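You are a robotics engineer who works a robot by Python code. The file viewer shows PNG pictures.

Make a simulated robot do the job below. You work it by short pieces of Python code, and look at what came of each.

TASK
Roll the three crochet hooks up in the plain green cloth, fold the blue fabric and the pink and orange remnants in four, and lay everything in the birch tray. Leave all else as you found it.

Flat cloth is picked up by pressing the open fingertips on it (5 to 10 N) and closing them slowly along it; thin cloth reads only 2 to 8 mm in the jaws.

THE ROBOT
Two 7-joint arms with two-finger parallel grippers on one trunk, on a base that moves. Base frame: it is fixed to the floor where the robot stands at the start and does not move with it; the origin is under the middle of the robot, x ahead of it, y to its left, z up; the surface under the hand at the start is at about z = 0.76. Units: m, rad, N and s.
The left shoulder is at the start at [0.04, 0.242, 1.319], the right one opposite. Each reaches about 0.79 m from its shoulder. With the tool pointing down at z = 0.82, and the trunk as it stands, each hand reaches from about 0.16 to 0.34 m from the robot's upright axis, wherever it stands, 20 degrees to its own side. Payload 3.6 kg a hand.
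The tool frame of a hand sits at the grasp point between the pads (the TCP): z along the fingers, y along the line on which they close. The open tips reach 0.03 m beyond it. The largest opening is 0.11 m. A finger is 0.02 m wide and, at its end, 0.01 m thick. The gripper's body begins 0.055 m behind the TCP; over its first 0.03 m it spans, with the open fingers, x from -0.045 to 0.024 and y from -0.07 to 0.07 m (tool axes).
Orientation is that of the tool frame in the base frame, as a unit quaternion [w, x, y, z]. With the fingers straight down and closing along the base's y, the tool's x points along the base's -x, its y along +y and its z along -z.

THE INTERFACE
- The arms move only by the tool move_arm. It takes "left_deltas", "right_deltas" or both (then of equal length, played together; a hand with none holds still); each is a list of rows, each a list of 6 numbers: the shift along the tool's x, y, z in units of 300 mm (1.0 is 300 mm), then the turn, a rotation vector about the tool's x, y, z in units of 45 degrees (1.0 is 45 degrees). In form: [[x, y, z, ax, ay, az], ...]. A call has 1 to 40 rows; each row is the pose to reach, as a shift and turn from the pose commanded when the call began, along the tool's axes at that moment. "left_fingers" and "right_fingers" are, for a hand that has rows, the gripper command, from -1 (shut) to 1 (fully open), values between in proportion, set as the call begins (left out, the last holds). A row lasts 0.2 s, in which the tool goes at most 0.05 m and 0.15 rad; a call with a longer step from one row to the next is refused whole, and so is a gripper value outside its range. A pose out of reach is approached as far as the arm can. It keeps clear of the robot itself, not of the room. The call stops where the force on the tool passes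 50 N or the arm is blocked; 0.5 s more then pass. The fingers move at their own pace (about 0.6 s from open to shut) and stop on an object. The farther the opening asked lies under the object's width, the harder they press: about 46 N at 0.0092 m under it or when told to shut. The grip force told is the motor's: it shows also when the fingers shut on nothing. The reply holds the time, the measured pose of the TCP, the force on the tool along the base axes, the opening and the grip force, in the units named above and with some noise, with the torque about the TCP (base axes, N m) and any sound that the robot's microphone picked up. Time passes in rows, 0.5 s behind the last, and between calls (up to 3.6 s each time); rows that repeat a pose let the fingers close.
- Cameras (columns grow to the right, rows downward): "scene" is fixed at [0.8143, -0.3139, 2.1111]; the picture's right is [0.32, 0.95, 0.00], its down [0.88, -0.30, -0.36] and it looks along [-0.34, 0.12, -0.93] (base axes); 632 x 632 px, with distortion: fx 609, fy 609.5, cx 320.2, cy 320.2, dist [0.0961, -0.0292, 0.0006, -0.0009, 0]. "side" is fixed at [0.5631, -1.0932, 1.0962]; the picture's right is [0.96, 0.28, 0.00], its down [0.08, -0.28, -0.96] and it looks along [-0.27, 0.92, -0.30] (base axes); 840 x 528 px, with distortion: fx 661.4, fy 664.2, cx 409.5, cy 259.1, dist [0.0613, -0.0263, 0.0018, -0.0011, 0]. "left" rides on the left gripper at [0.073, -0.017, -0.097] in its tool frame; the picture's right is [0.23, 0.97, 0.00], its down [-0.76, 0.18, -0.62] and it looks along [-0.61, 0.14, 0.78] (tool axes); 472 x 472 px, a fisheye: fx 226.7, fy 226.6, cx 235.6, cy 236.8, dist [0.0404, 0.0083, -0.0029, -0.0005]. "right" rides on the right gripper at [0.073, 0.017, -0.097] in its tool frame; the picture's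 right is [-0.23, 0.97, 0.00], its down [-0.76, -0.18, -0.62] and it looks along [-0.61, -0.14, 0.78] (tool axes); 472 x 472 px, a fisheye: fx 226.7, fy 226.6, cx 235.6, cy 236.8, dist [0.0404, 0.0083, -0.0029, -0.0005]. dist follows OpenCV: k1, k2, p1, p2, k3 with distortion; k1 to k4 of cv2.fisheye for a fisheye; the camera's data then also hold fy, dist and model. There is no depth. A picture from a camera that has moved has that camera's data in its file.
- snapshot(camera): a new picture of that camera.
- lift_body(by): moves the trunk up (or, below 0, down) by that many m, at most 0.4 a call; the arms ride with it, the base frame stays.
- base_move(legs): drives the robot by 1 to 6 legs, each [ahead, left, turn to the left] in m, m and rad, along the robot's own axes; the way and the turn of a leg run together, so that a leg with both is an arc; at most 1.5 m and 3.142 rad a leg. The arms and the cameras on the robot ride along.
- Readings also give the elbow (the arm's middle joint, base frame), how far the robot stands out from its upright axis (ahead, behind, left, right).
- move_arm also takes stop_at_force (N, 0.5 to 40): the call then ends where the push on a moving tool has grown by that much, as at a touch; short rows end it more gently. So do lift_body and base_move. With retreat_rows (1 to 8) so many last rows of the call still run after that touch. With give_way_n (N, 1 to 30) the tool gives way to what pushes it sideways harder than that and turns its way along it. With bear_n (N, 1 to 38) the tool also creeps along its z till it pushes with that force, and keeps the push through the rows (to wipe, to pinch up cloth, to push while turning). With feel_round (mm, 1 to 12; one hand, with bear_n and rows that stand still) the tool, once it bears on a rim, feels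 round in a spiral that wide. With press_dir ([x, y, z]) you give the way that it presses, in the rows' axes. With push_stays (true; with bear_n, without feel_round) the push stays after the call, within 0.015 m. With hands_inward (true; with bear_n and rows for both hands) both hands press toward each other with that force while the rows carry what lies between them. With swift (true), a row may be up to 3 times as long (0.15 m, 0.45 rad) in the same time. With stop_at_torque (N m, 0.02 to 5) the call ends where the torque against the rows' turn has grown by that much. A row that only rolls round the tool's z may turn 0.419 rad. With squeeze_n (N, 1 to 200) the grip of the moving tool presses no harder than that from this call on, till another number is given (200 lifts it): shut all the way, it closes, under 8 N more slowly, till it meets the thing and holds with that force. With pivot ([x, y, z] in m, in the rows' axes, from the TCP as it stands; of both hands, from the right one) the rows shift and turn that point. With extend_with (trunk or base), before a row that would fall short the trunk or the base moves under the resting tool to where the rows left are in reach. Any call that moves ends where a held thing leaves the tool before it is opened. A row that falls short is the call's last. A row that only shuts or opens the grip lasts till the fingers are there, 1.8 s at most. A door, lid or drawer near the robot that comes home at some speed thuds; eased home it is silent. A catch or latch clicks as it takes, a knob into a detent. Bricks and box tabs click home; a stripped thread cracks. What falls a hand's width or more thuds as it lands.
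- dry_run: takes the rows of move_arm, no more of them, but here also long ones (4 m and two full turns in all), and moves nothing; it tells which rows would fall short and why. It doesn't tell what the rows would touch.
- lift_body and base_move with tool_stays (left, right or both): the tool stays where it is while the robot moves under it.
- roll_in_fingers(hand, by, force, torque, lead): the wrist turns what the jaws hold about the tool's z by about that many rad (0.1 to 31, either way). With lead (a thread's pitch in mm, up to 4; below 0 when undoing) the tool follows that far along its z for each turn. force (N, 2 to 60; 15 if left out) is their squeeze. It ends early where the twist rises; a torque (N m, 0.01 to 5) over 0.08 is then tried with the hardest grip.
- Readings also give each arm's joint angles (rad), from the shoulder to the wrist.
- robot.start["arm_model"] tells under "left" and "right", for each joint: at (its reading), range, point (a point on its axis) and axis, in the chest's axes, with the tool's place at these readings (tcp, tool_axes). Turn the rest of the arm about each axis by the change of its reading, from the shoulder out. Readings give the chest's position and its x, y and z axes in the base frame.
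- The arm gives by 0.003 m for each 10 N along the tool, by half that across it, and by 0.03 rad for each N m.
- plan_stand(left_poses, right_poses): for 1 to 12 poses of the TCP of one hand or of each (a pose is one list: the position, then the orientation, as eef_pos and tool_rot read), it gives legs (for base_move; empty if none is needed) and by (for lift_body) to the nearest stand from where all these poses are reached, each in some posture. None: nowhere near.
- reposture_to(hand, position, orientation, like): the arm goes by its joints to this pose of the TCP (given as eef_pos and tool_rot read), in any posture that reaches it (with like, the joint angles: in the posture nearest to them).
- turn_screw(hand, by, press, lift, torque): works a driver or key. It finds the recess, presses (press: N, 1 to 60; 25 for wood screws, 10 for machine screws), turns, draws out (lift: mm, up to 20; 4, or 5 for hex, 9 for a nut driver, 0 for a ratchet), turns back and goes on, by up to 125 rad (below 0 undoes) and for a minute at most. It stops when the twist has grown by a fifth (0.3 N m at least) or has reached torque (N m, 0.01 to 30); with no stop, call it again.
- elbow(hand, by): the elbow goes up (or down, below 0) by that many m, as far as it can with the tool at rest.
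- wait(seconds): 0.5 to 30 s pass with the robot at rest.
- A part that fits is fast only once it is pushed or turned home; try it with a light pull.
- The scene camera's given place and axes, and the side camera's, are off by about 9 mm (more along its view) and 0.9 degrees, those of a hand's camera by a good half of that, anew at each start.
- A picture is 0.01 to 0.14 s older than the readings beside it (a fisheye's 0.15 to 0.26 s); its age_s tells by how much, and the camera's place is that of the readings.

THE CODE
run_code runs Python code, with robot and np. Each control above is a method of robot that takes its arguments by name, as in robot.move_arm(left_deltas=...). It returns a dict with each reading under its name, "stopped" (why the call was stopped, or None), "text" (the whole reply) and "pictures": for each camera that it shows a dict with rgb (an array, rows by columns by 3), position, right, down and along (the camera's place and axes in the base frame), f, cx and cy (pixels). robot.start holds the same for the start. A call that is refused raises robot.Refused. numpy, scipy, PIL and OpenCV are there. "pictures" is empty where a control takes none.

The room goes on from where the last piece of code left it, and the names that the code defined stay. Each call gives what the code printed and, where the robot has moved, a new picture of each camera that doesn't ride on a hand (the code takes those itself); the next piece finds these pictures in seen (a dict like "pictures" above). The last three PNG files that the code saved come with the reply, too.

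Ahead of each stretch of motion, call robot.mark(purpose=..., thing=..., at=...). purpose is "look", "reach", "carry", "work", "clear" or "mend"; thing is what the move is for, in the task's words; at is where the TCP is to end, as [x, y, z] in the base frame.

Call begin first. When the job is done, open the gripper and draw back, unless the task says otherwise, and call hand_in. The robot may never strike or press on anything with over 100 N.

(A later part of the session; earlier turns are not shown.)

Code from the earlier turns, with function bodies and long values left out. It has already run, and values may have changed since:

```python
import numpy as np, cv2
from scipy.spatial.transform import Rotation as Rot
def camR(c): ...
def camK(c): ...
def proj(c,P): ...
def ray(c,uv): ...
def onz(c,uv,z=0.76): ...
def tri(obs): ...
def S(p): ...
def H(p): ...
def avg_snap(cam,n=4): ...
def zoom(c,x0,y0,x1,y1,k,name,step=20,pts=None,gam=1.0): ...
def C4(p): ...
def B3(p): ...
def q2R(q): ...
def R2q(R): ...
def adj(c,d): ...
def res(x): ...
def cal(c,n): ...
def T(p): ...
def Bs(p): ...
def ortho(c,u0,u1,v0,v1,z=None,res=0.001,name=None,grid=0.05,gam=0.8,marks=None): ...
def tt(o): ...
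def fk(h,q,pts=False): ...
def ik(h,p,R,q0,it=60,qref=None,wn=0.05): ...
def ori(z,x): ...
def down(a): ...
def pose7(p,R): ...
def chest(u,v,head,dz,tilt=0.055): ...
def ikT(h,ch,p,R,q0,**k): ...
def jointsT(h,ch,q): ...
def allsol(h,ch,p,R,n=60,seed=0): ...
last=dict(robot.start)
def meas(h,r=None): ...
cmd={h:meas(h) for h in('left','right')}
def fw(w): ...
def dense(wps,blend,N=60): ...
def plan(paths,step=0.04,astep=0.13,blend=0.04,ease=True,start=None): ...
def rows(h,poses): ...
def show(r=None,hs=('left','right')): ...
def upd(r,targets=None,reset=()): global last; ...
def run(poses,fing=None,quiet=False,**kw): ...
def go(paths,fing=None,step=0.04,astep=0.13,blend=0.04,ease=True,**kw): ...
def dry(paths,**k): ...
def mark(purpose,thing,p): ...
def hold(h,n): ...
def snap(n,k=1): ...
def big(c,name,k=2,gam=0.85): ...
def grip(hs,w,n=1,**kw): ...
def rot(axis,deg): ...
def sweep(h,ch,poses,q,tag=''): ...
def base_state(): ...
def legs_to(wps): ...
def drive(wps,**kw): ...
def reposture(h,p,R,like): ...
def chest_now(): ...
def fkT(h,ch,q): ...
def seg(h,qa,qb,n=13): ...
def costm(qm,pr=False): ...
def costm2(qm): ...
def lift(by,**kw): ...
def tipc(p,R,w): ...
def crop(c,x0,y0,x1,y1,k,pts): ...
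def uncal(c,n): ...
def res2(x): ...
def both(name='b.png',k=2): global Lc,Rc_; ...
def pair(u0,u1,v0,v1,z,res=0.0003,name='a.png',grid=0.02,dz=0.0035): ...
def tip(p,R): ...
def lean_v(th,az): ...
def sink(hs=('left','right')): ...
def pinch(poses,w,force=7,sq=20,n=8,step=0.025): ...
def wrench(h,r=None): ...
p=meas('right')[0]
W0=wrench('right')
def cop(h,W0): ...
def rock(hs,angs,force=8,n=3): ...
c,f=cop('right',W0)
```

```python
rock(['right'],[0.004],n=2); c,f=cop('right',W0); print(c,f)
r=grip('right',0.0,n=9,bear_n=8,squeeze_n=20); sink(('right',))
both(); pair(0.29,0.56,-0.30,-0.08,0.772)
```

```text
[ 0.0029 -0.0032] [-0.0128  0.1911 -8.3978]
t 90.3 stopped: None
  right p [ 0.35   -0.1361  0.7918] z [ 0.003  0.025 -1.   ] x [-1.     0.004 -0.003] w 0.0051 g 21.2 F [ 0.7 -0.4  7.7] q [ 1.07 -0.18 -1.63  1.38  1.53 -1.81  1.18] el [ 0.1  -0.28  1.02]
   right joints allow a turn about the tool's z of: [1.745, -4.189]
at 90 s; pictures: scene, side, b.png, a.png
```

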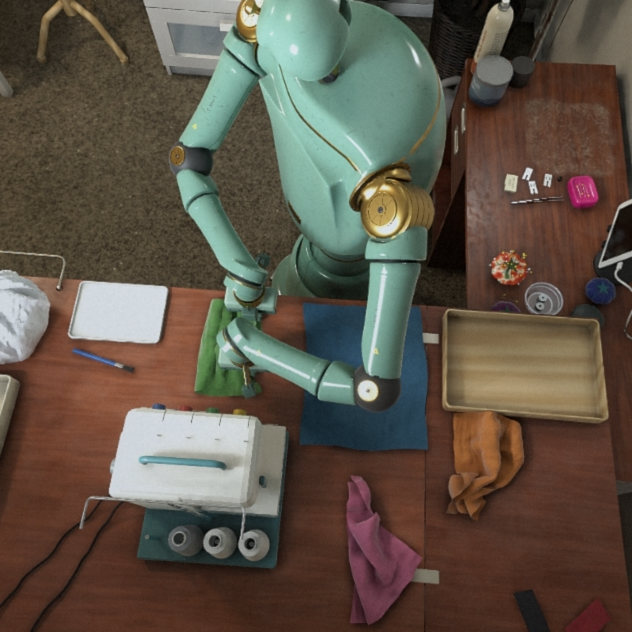

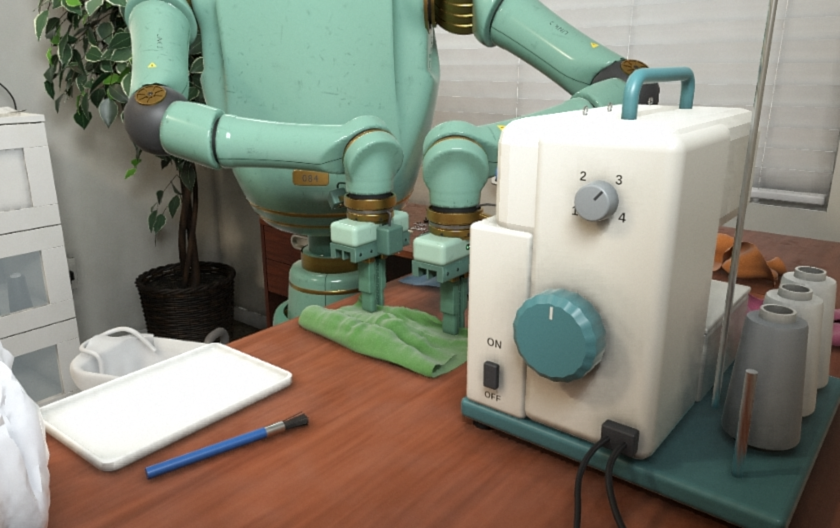

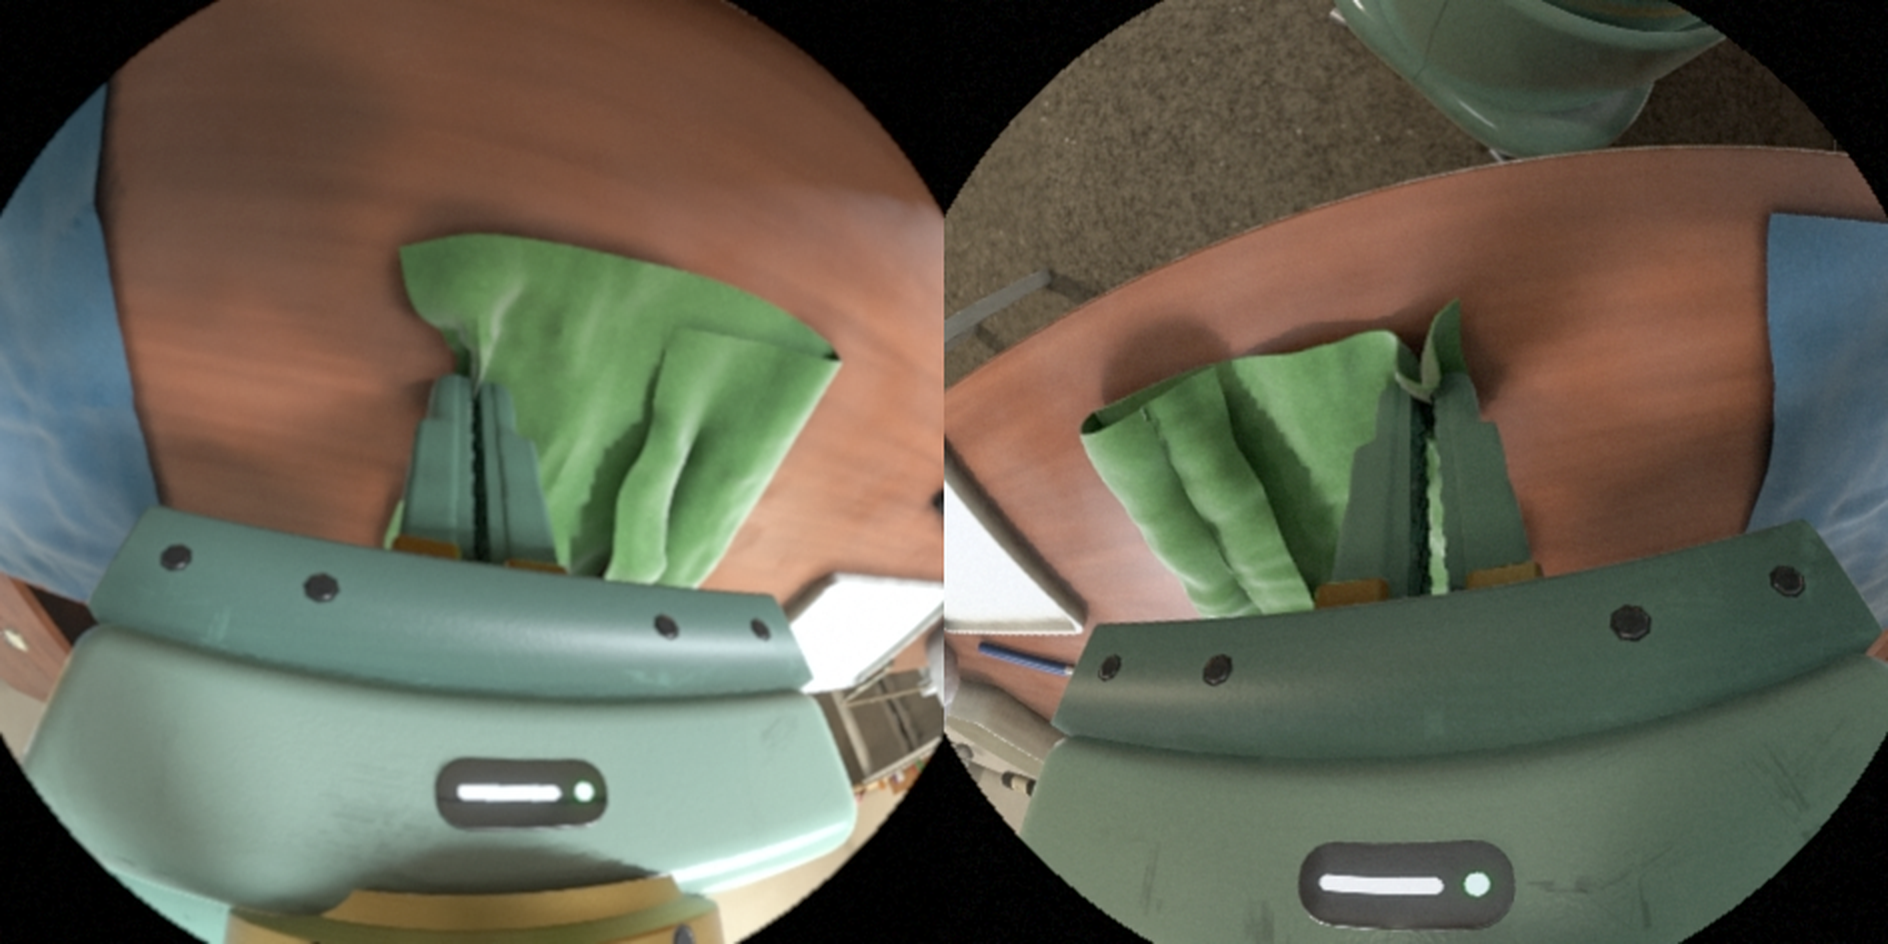

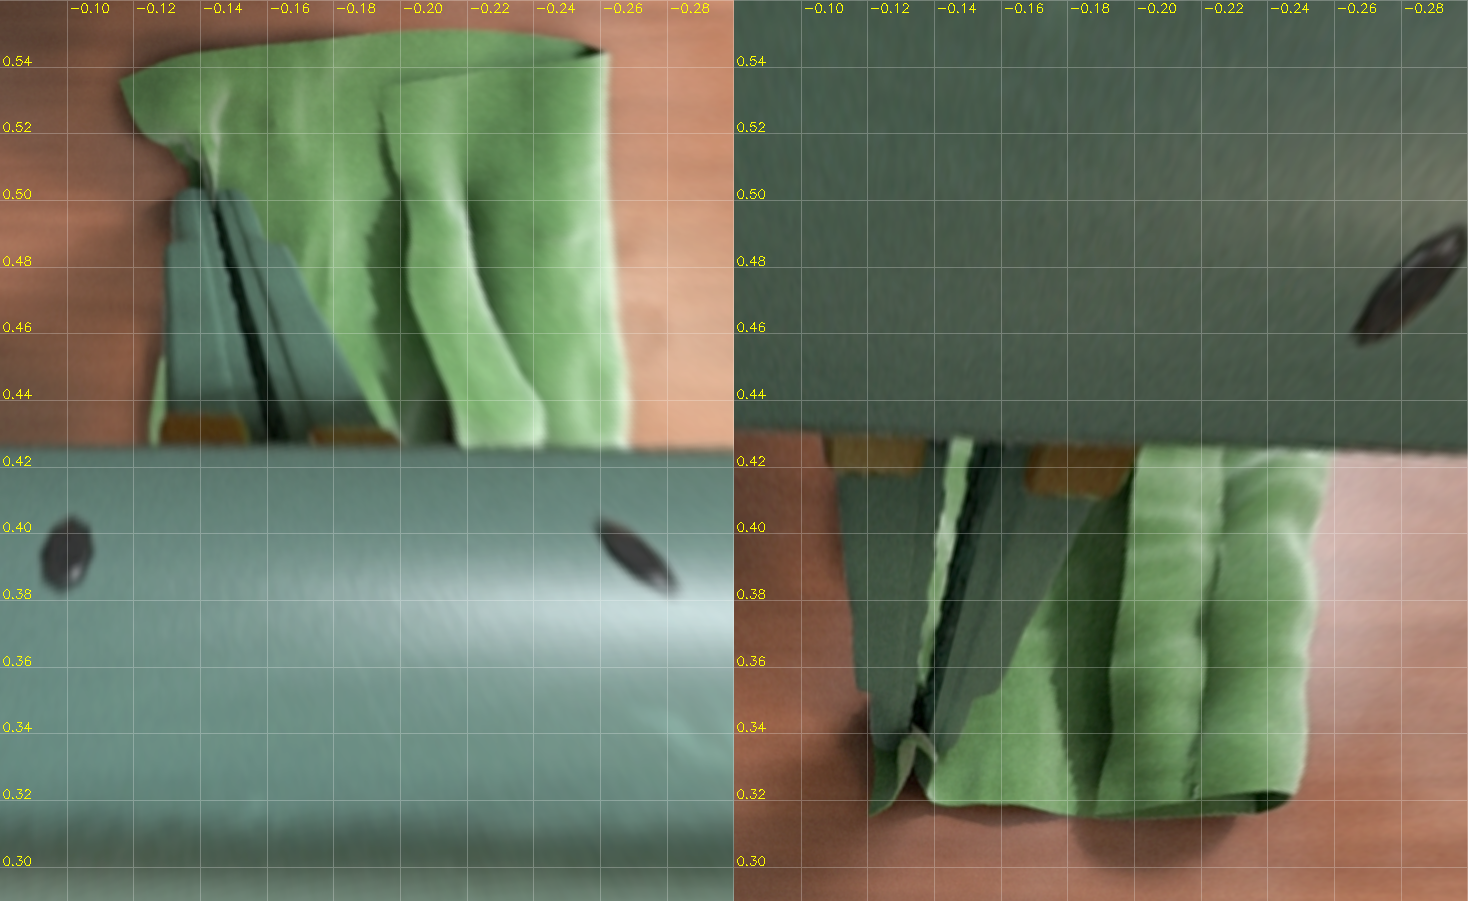

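```python
pathR=[tip([0.350,-0.141,0.778],lean_v(0,180)),tip([0.350,-0.170,0.800],lean_v(-8,180)),tip([0.350,-0.215,0.800],lean_v(-20,180)),tip([0.350,-0.250,0.784],lean_v(-30,180))]
pathL=[tip([0.486,-0.149,0.780],lean_v(0,0)),tip([0.486,-0.181,0.802],lean_v(-5,0)),tip([0.486,-0.230,0.801],lean_v(-12,0)),tip([0.486,-0.268,0.783],lean_v(-18,0))]
mark('work','green cloth',pathR[-1][0])
ps=plan({'right':pathR,'left':pathL},step=0.014,astep=0.08,blend=0.015)
t=robot.dry_run(**{h+'_deltas':rows(h,v) for h,v in ps.items()})['text']; print(t)
if 'every row' in t:
    run(ps); both(); zoom(snap('side'),230,270,480,420,5,'c.png')
```

```text
every row is in reach
t 93.5 stopped: None
  right p [ 0.3501 -0.265   0.8086] z [-0.003  0.492 -0.87 ] x [-1.     0.     0.004] w 0.0051 g 21.2 F [0.3 0.4 0.3] q [ 1.09 -0.01 -1.27  1.01  1.98 -1.82  0.5 ] el [ 0.07 -0.33  1.02]
  left p [ 0.4857 -0.2766  0.8101] z [-0.004  0.307 -0.952] x [ 1.    -0.004 -0.006] w 0.0018 g 19.2 F [-0.5  0.7 -0.8] q [ 1.22  0.31 -1.38  1.08  1.91 -2.08 -0.7 ] el [ 0.51 -0.05  1.06]
   left joints allow a turn about the tool's z of: [2.269, -3.84] | right joints allow a turn about the tool's z of: [2.967, -3.491]
at 93 s; pictures: scene, side, b.png, c.png
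```

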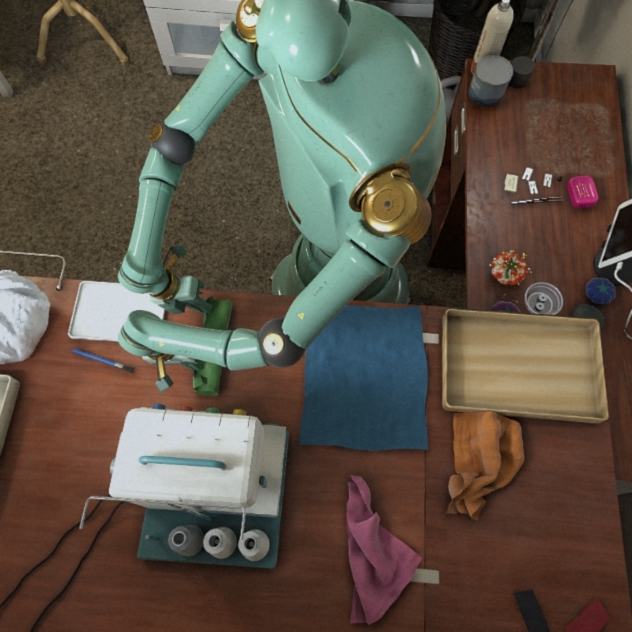

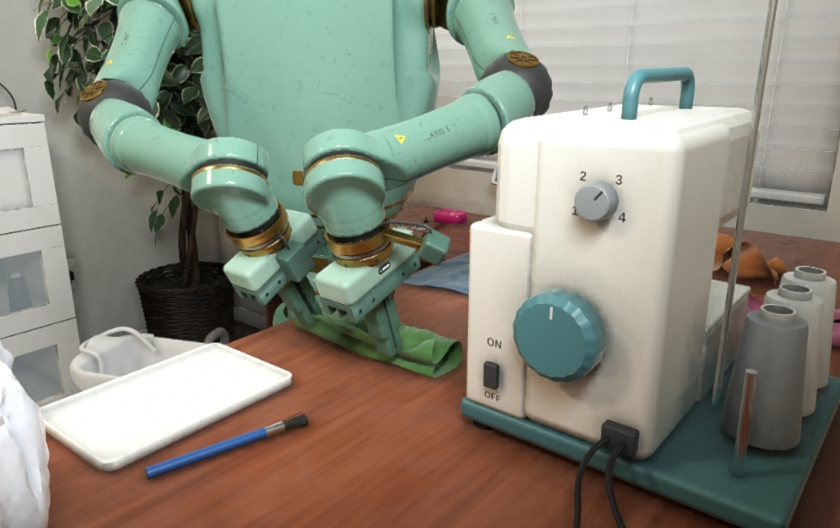

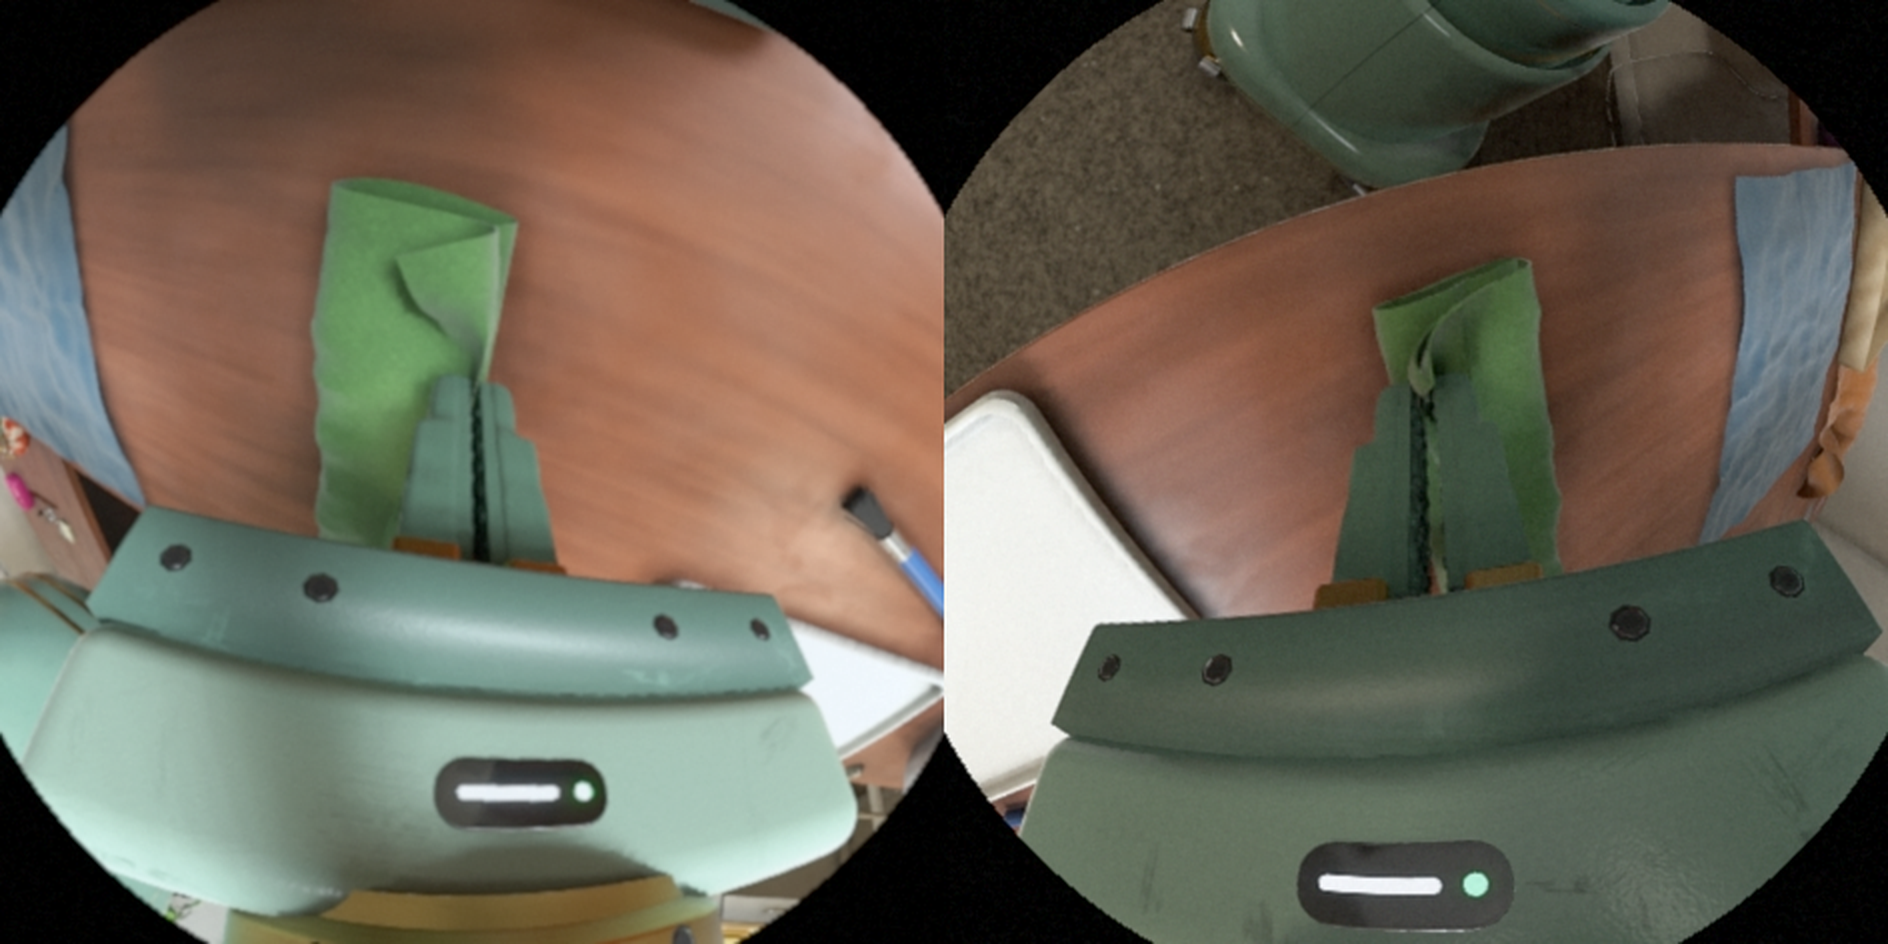

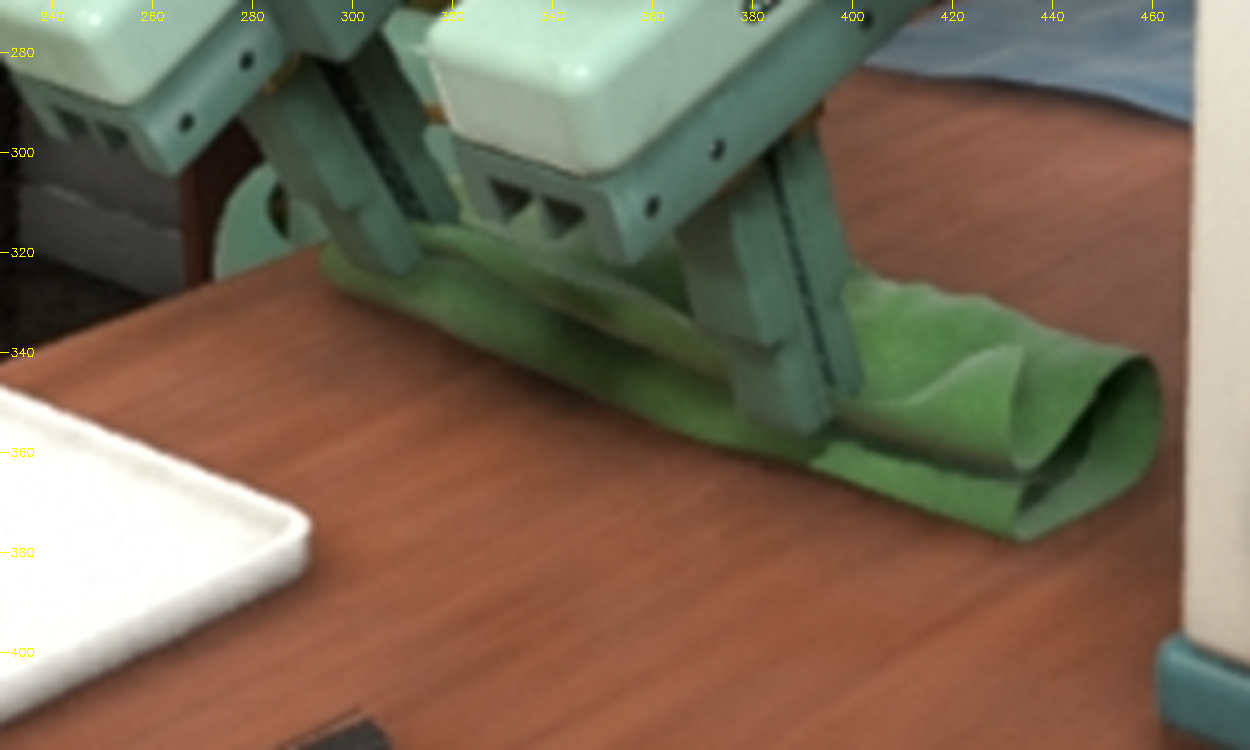

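```python
pathR=[tip([0.350,-0.260,0.776],lean_v(-32,180))]
pathL=[tip([0.489,-0.281,0.773],lean_v(-20,0))]
go({'right':pathR,'left':pathL},step=0.006,astep=0.08)
both(); zoom(snap('side'),230,270,480,420,5,'c.png'); pair(0.29,0.56,-0.32,-0.16,0.772)
```

```text
t 94.6 stopped: None
  right p [ 0.3508 -0.2763  0.8011] z [-0.006  0.526 -0.85 ] x [-1.     0.001  0.008] w 0.0051 g 20.6 F [1.7 0.3 0.5] q [ 1.09 -0.04 -1.24  0.9   2.   -1.83  0.41] el [ 0.07 -0.32  1.02]
  left p [ 0.488  -0.2914  0.7993] z [ 0.002  0.344 -0.939] x [ 1.    -0.003  0.001] w 0.0018 g 19.4 F [-1.5  0.5 -0.7] q [ 1.23  0.2  -1.38  0.86  1.88 -2.07 -0.78] el [ 0.48 -0.08  1.06]
   left joints allow a turn about the tool's z of: [2.269, -4.189] | right joints allow a turn about the tool's z of: [2.967, -3.491]
at 95 s; pictures: scene, side, b.png, c.png, a.png
```

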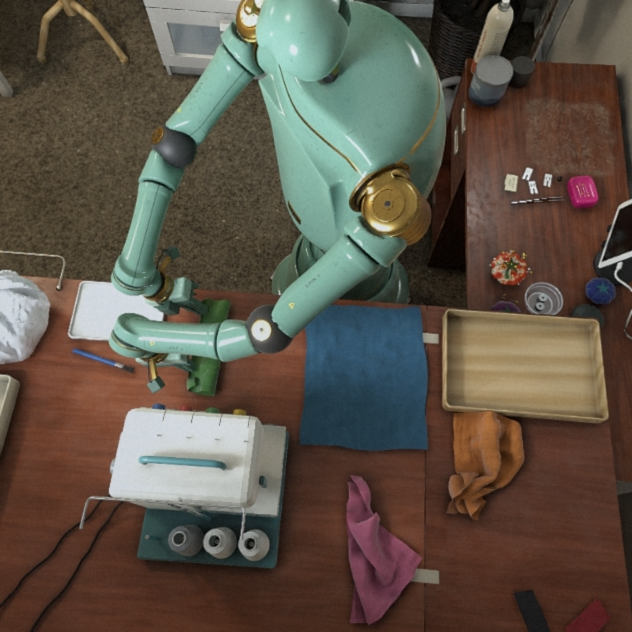

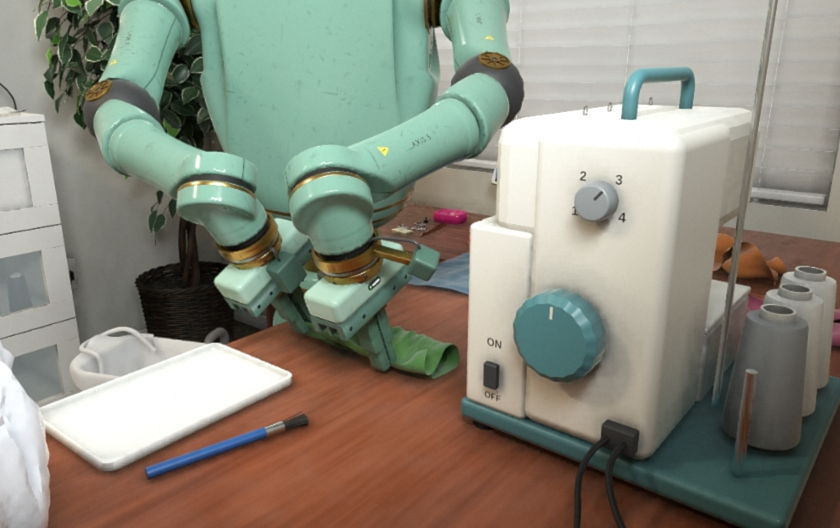

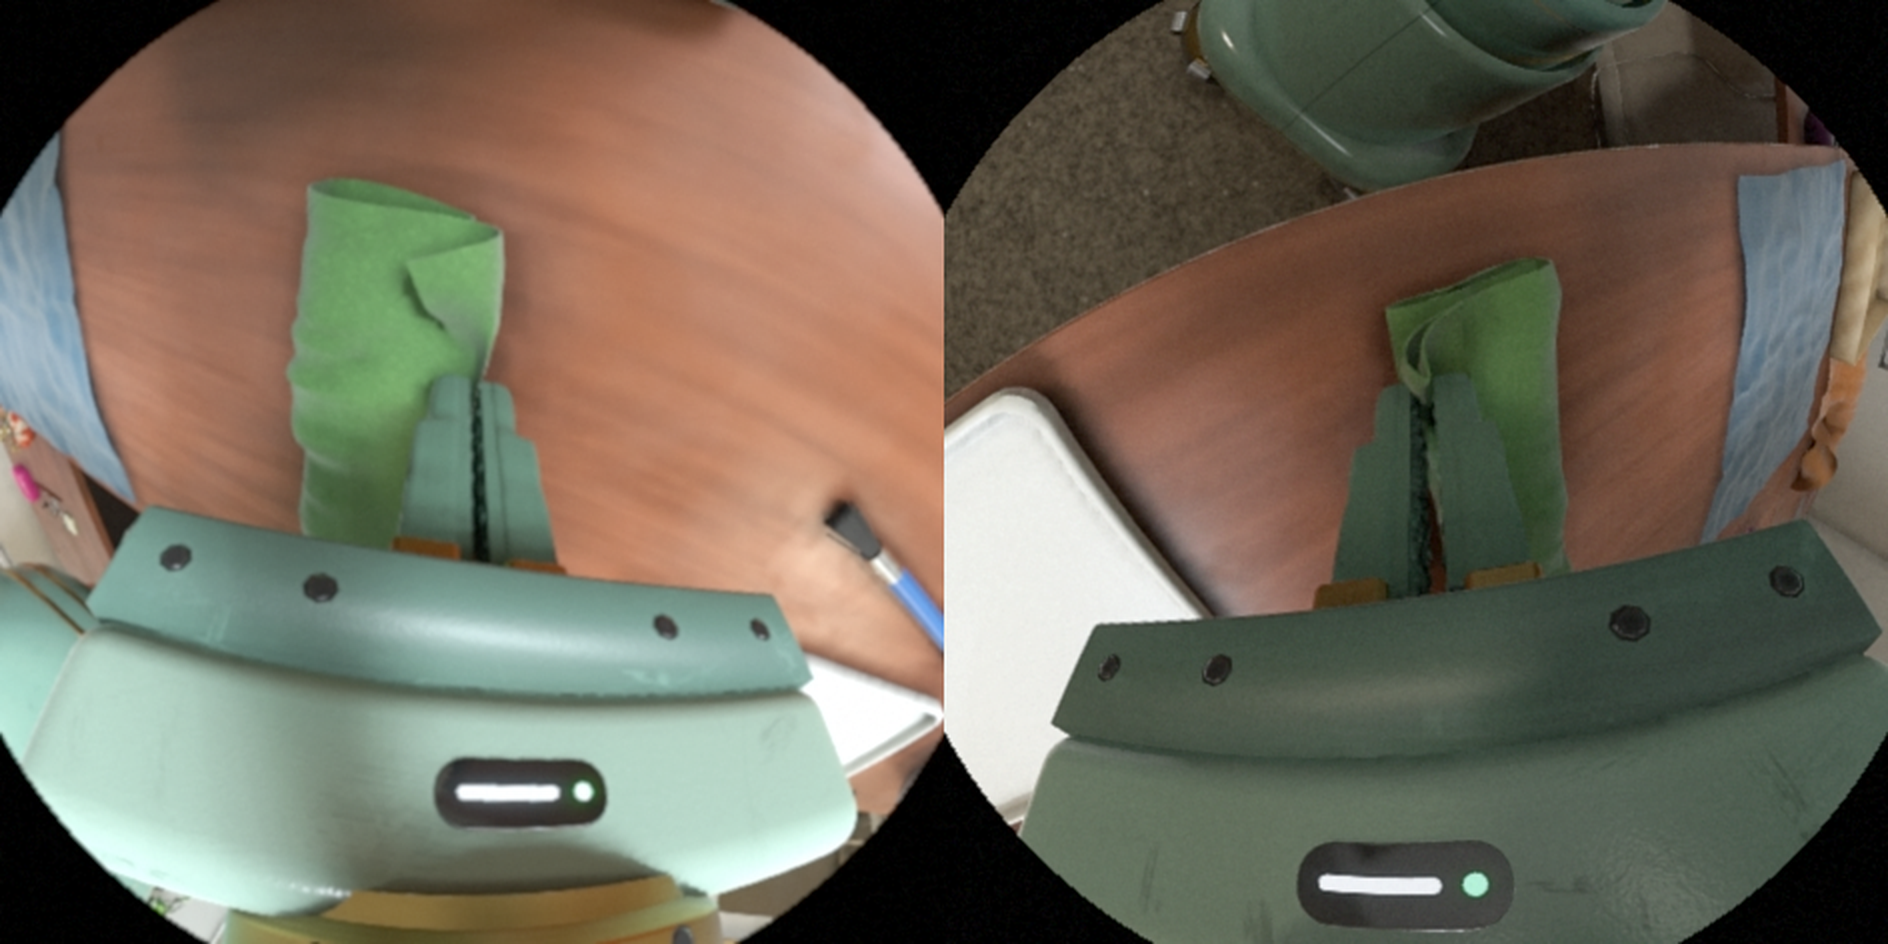

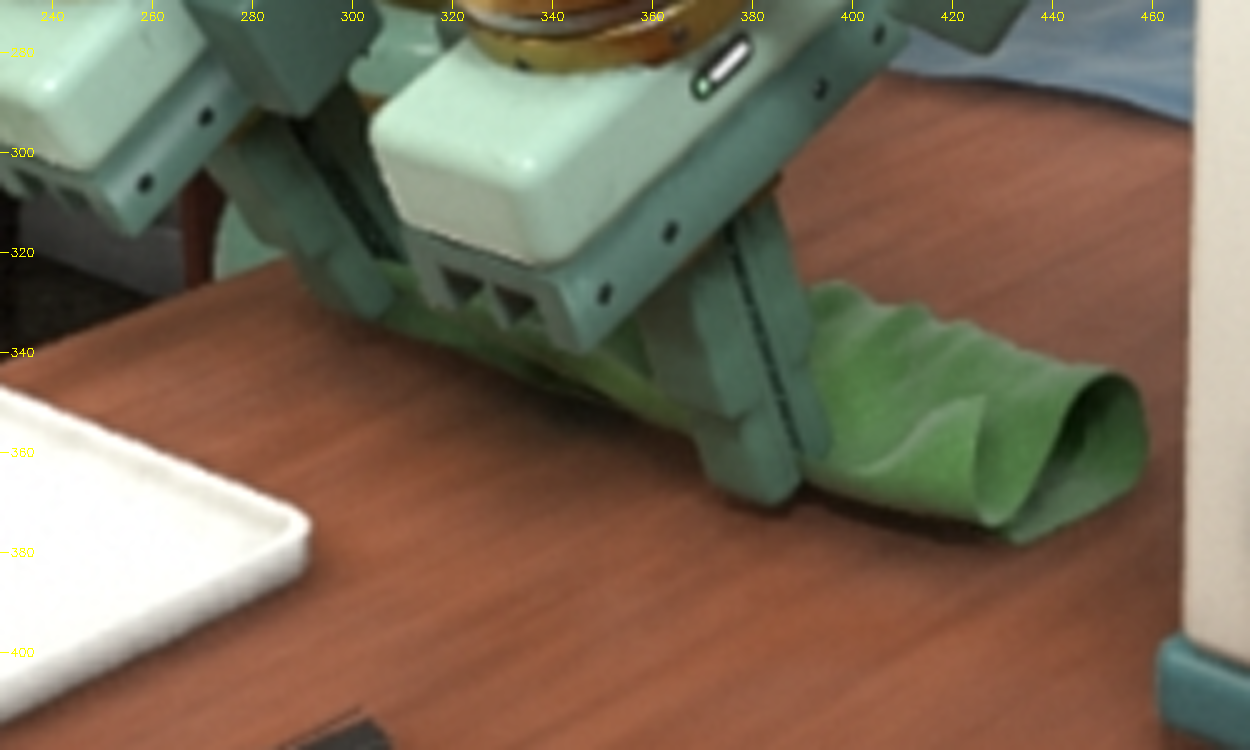

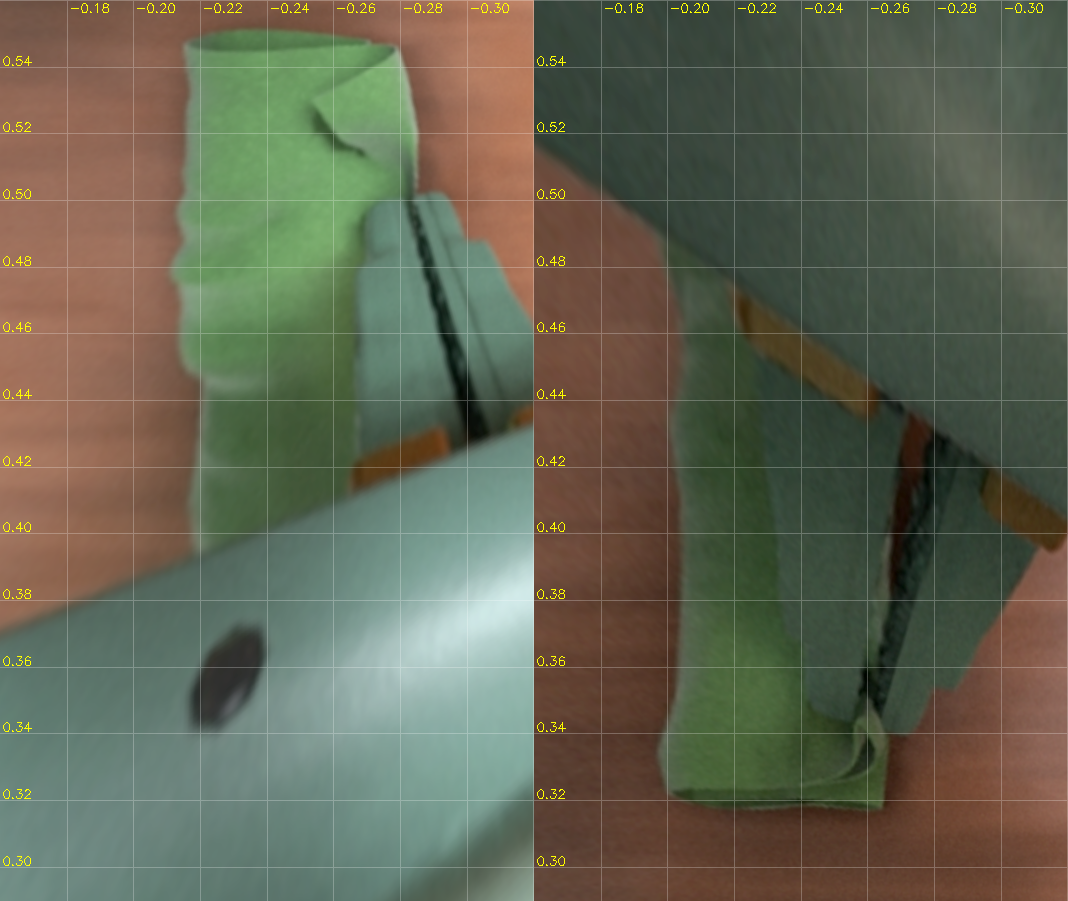

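```python
pathR=[tip([0.350,-0.263,0.780],lean_v(-25,180)),tip([0.350,-0.262,0.790],lean_v(-8,180))]
pathL=[tip([0.489,-0.284,0.778],lean_v(-16,0)),tip([0.489,-0.280,0.790],lean_v(-5,0))]
mark('clear','green cloth',pathR[-1][0])
go({'right':pathR,'left':pathL},{'right':0.026,'left':0.024},step=0.005,astep=0.09,blend=0.003)
both(); zoom(snap('side'),230,270,480,420,5,'c.png'); pair(0.29,0.56,-0.34,-0.16,0.772)
```

```text
t 96.3 stopped: None
  right p [ 0.3496 -0.2665  0.8194] z [-0.002  0.14  -0.99 ] x [-1.    -0.001  0.001] w 0.026 g 0.0 F [-0.2 -0.4 -0.2] q [ 1.15  0.02 -1.43  1.28  1.71 -1.81  0.8 ] el [ 0.07 -0.34  1.04]
  left p [ 0.4893 -0.283   0.8192] z [ 0.     0.092 -0.996] x [ 1.    -0.003 -0.   ] w 0.0237 g 0.0 F [ 0.   0.  -0.4] q [ 1.18  0.45 -1.32  1.32  1.73 -1.87 -0.72] el [ 0.54 -0.02  1.05]
   left joints allow a turn about the tool's z of: [2.269, -3.84] | right joints allow a turn about the tool's z of: [2.269, -3.665]
at 96 s; pictures: scene, side, b.png, c.png, a.png
```

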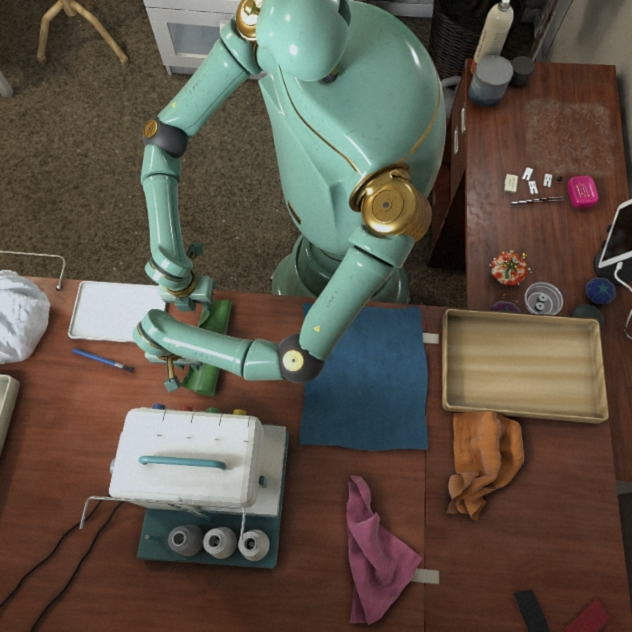

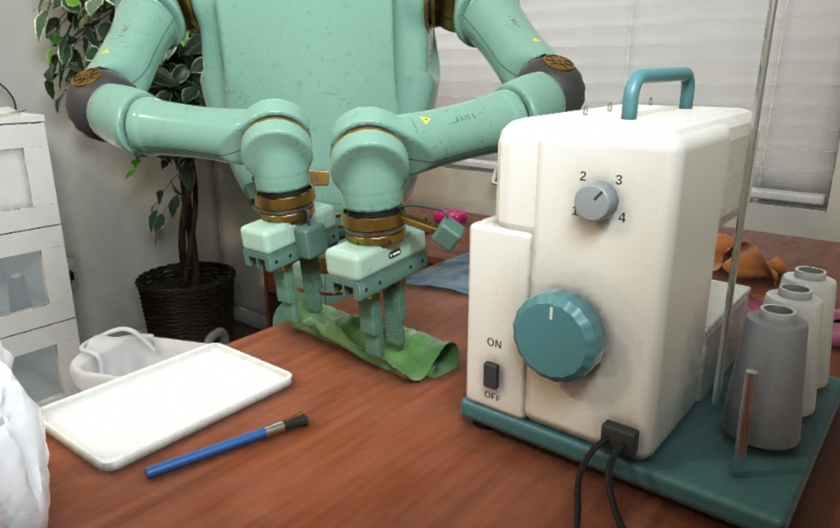

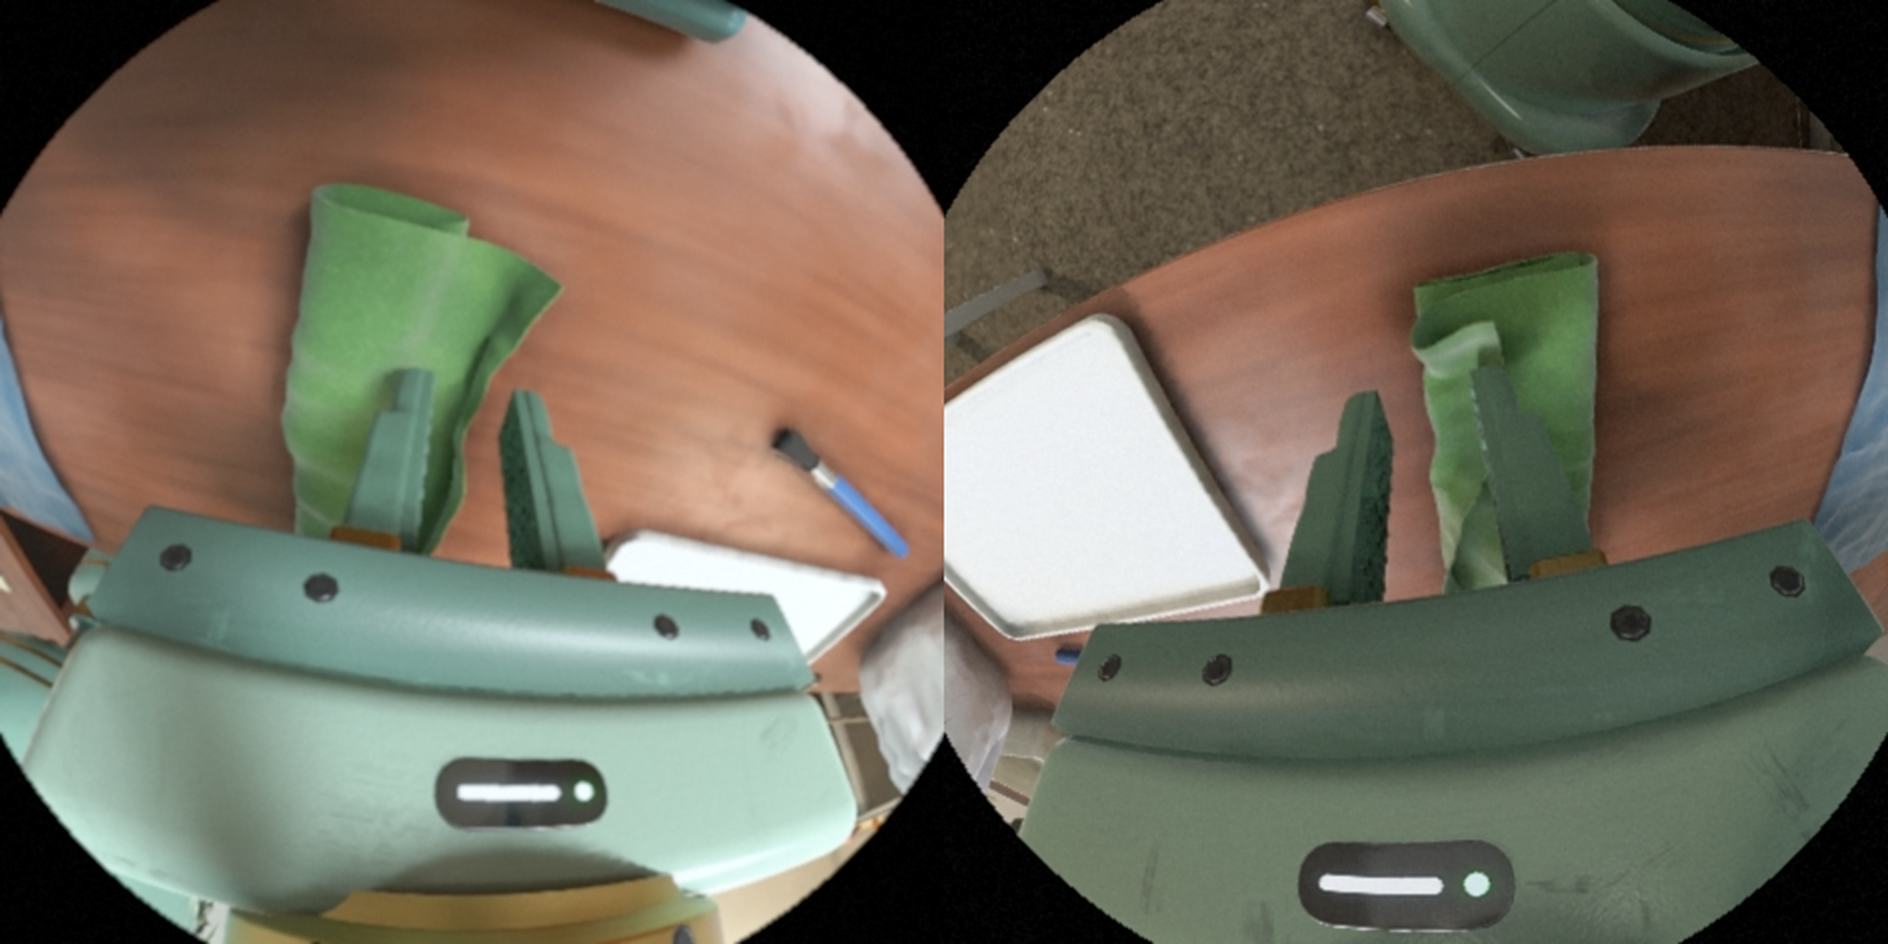

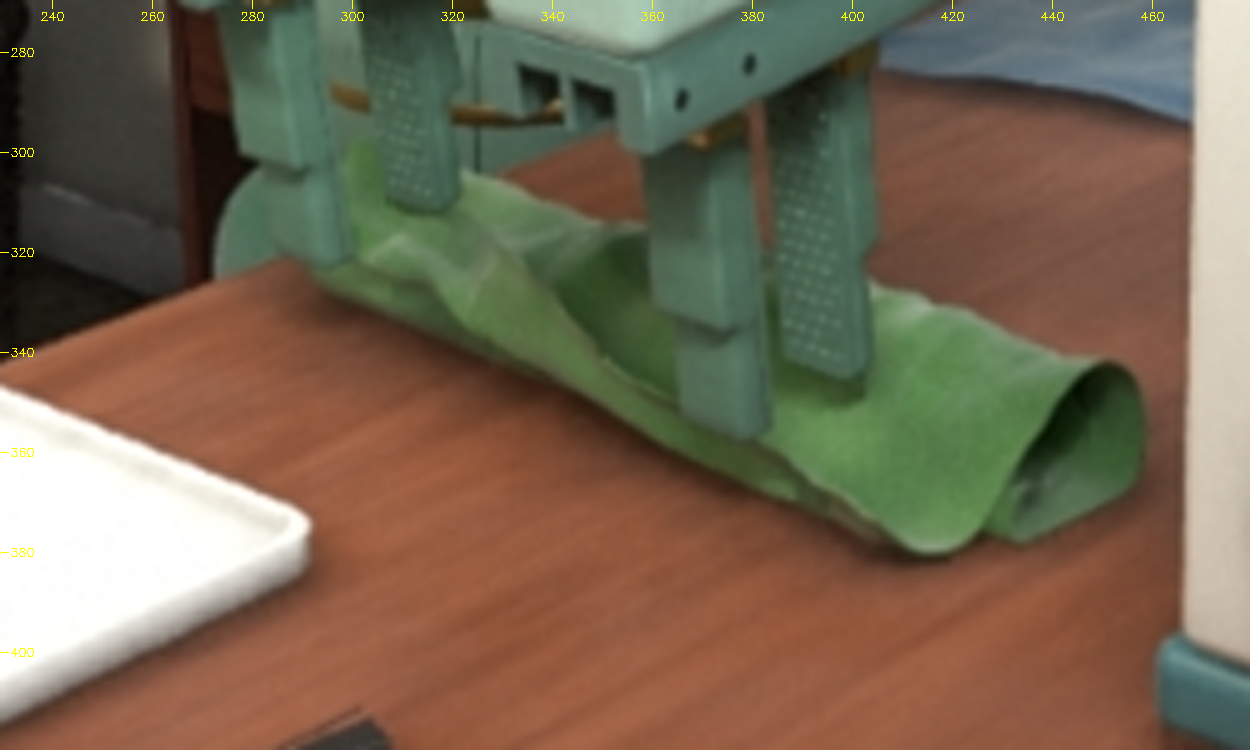

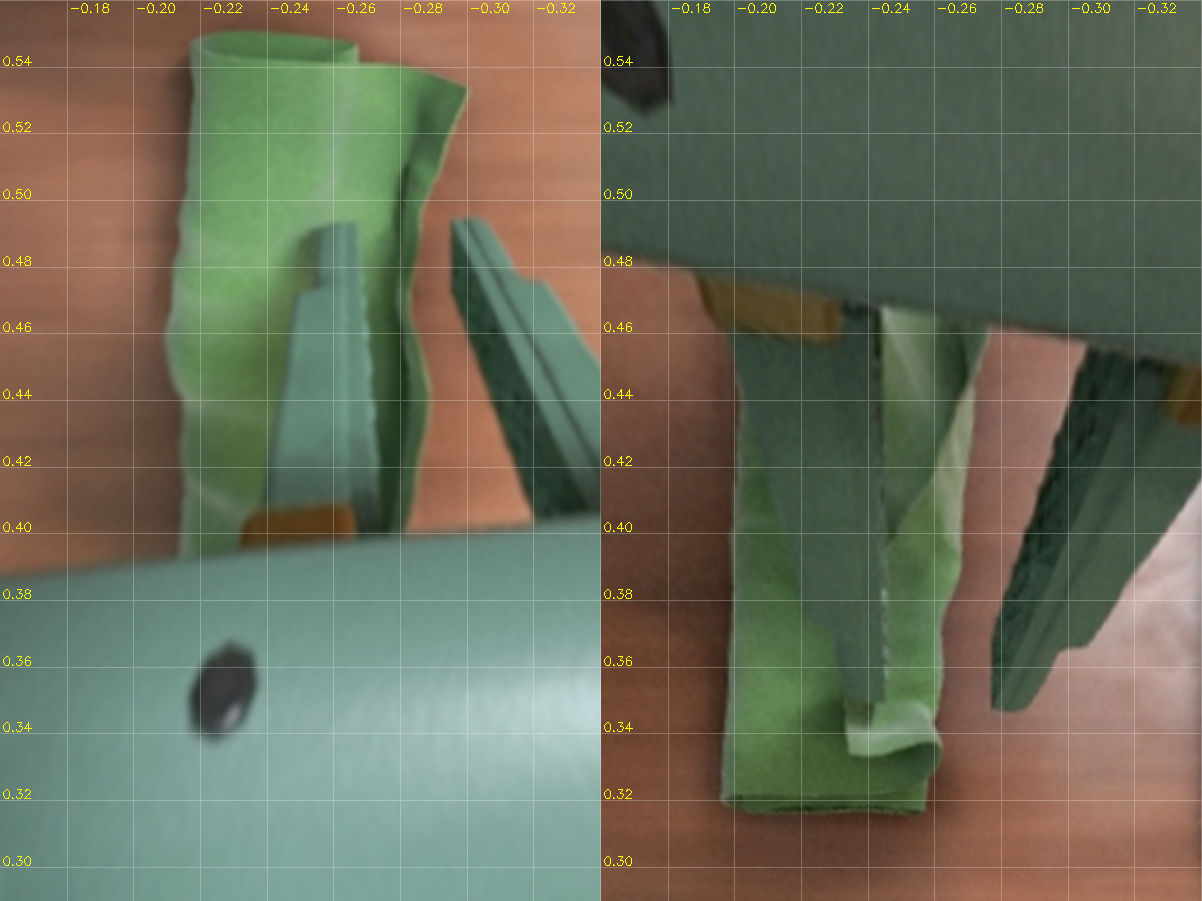

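```python
pathR=[tip([0.350,-0.265,0.782],down(180)),tip([0.351,-0.283,0.778],down(180)),tip([0.352,-0.296,0.767],down(180)),tip([0.352,-0.316,0.765],down(180)),tip([0.345,-0.322,0.80],down(180))]
pathL=[tip([0.475,-0.278,0.792],down(0)),tip([0.468,-0.292,0.783],down(0)),tip([0.468,-0.306,0.769],down(0)),tip([0.468,-0.326,0.767],down(0)),tip([0.475,-0.325,0.805],down(0))]
mark('work','green cloth',pathR[-2][0])
go({'right':pathR,'left':pathL},step=0.009,astep=0.09,blend=0.006)
both(); zoom(snap('side'),230,270,480,420,5,'c.png'); pair(0.29,0.56,-0.34,-0.16,0.772)
```

```text
t 99.3 stopped: None
  right p [ 0.3456 -0.3225  0.8303] z [ 0.002  0.002 -1.   ] x [-1.    -0.002 -0.002] w 0.026 g 0.1 F [ 0.2 -0.3  0. ] q [ 1.21  0.06 -1.44  1.27  1.65 -1.83  0.78] el [ 0.06 -0.35  1.05]
  left p [ 0.4751 -0.3247  0.8339] z [-0.002  0.002 -1.   ] x [ 1.    -0.004 -0.002] w 0.0237 g 0.1 F [-0.4 -0.2  0. ] q [ 1.2   0.36 -1.28  1.25  1.67 -1.82 -0.75] el [ 0.52 -0.04  1.06]
   left joints allow a turn about the tool's z of: [2.269, -3.665] | right joints allow a turn about the tool's z of: [2.269, -3.665]
at 99 s; pictures: scene, side, b.png, c.png, a.png
```

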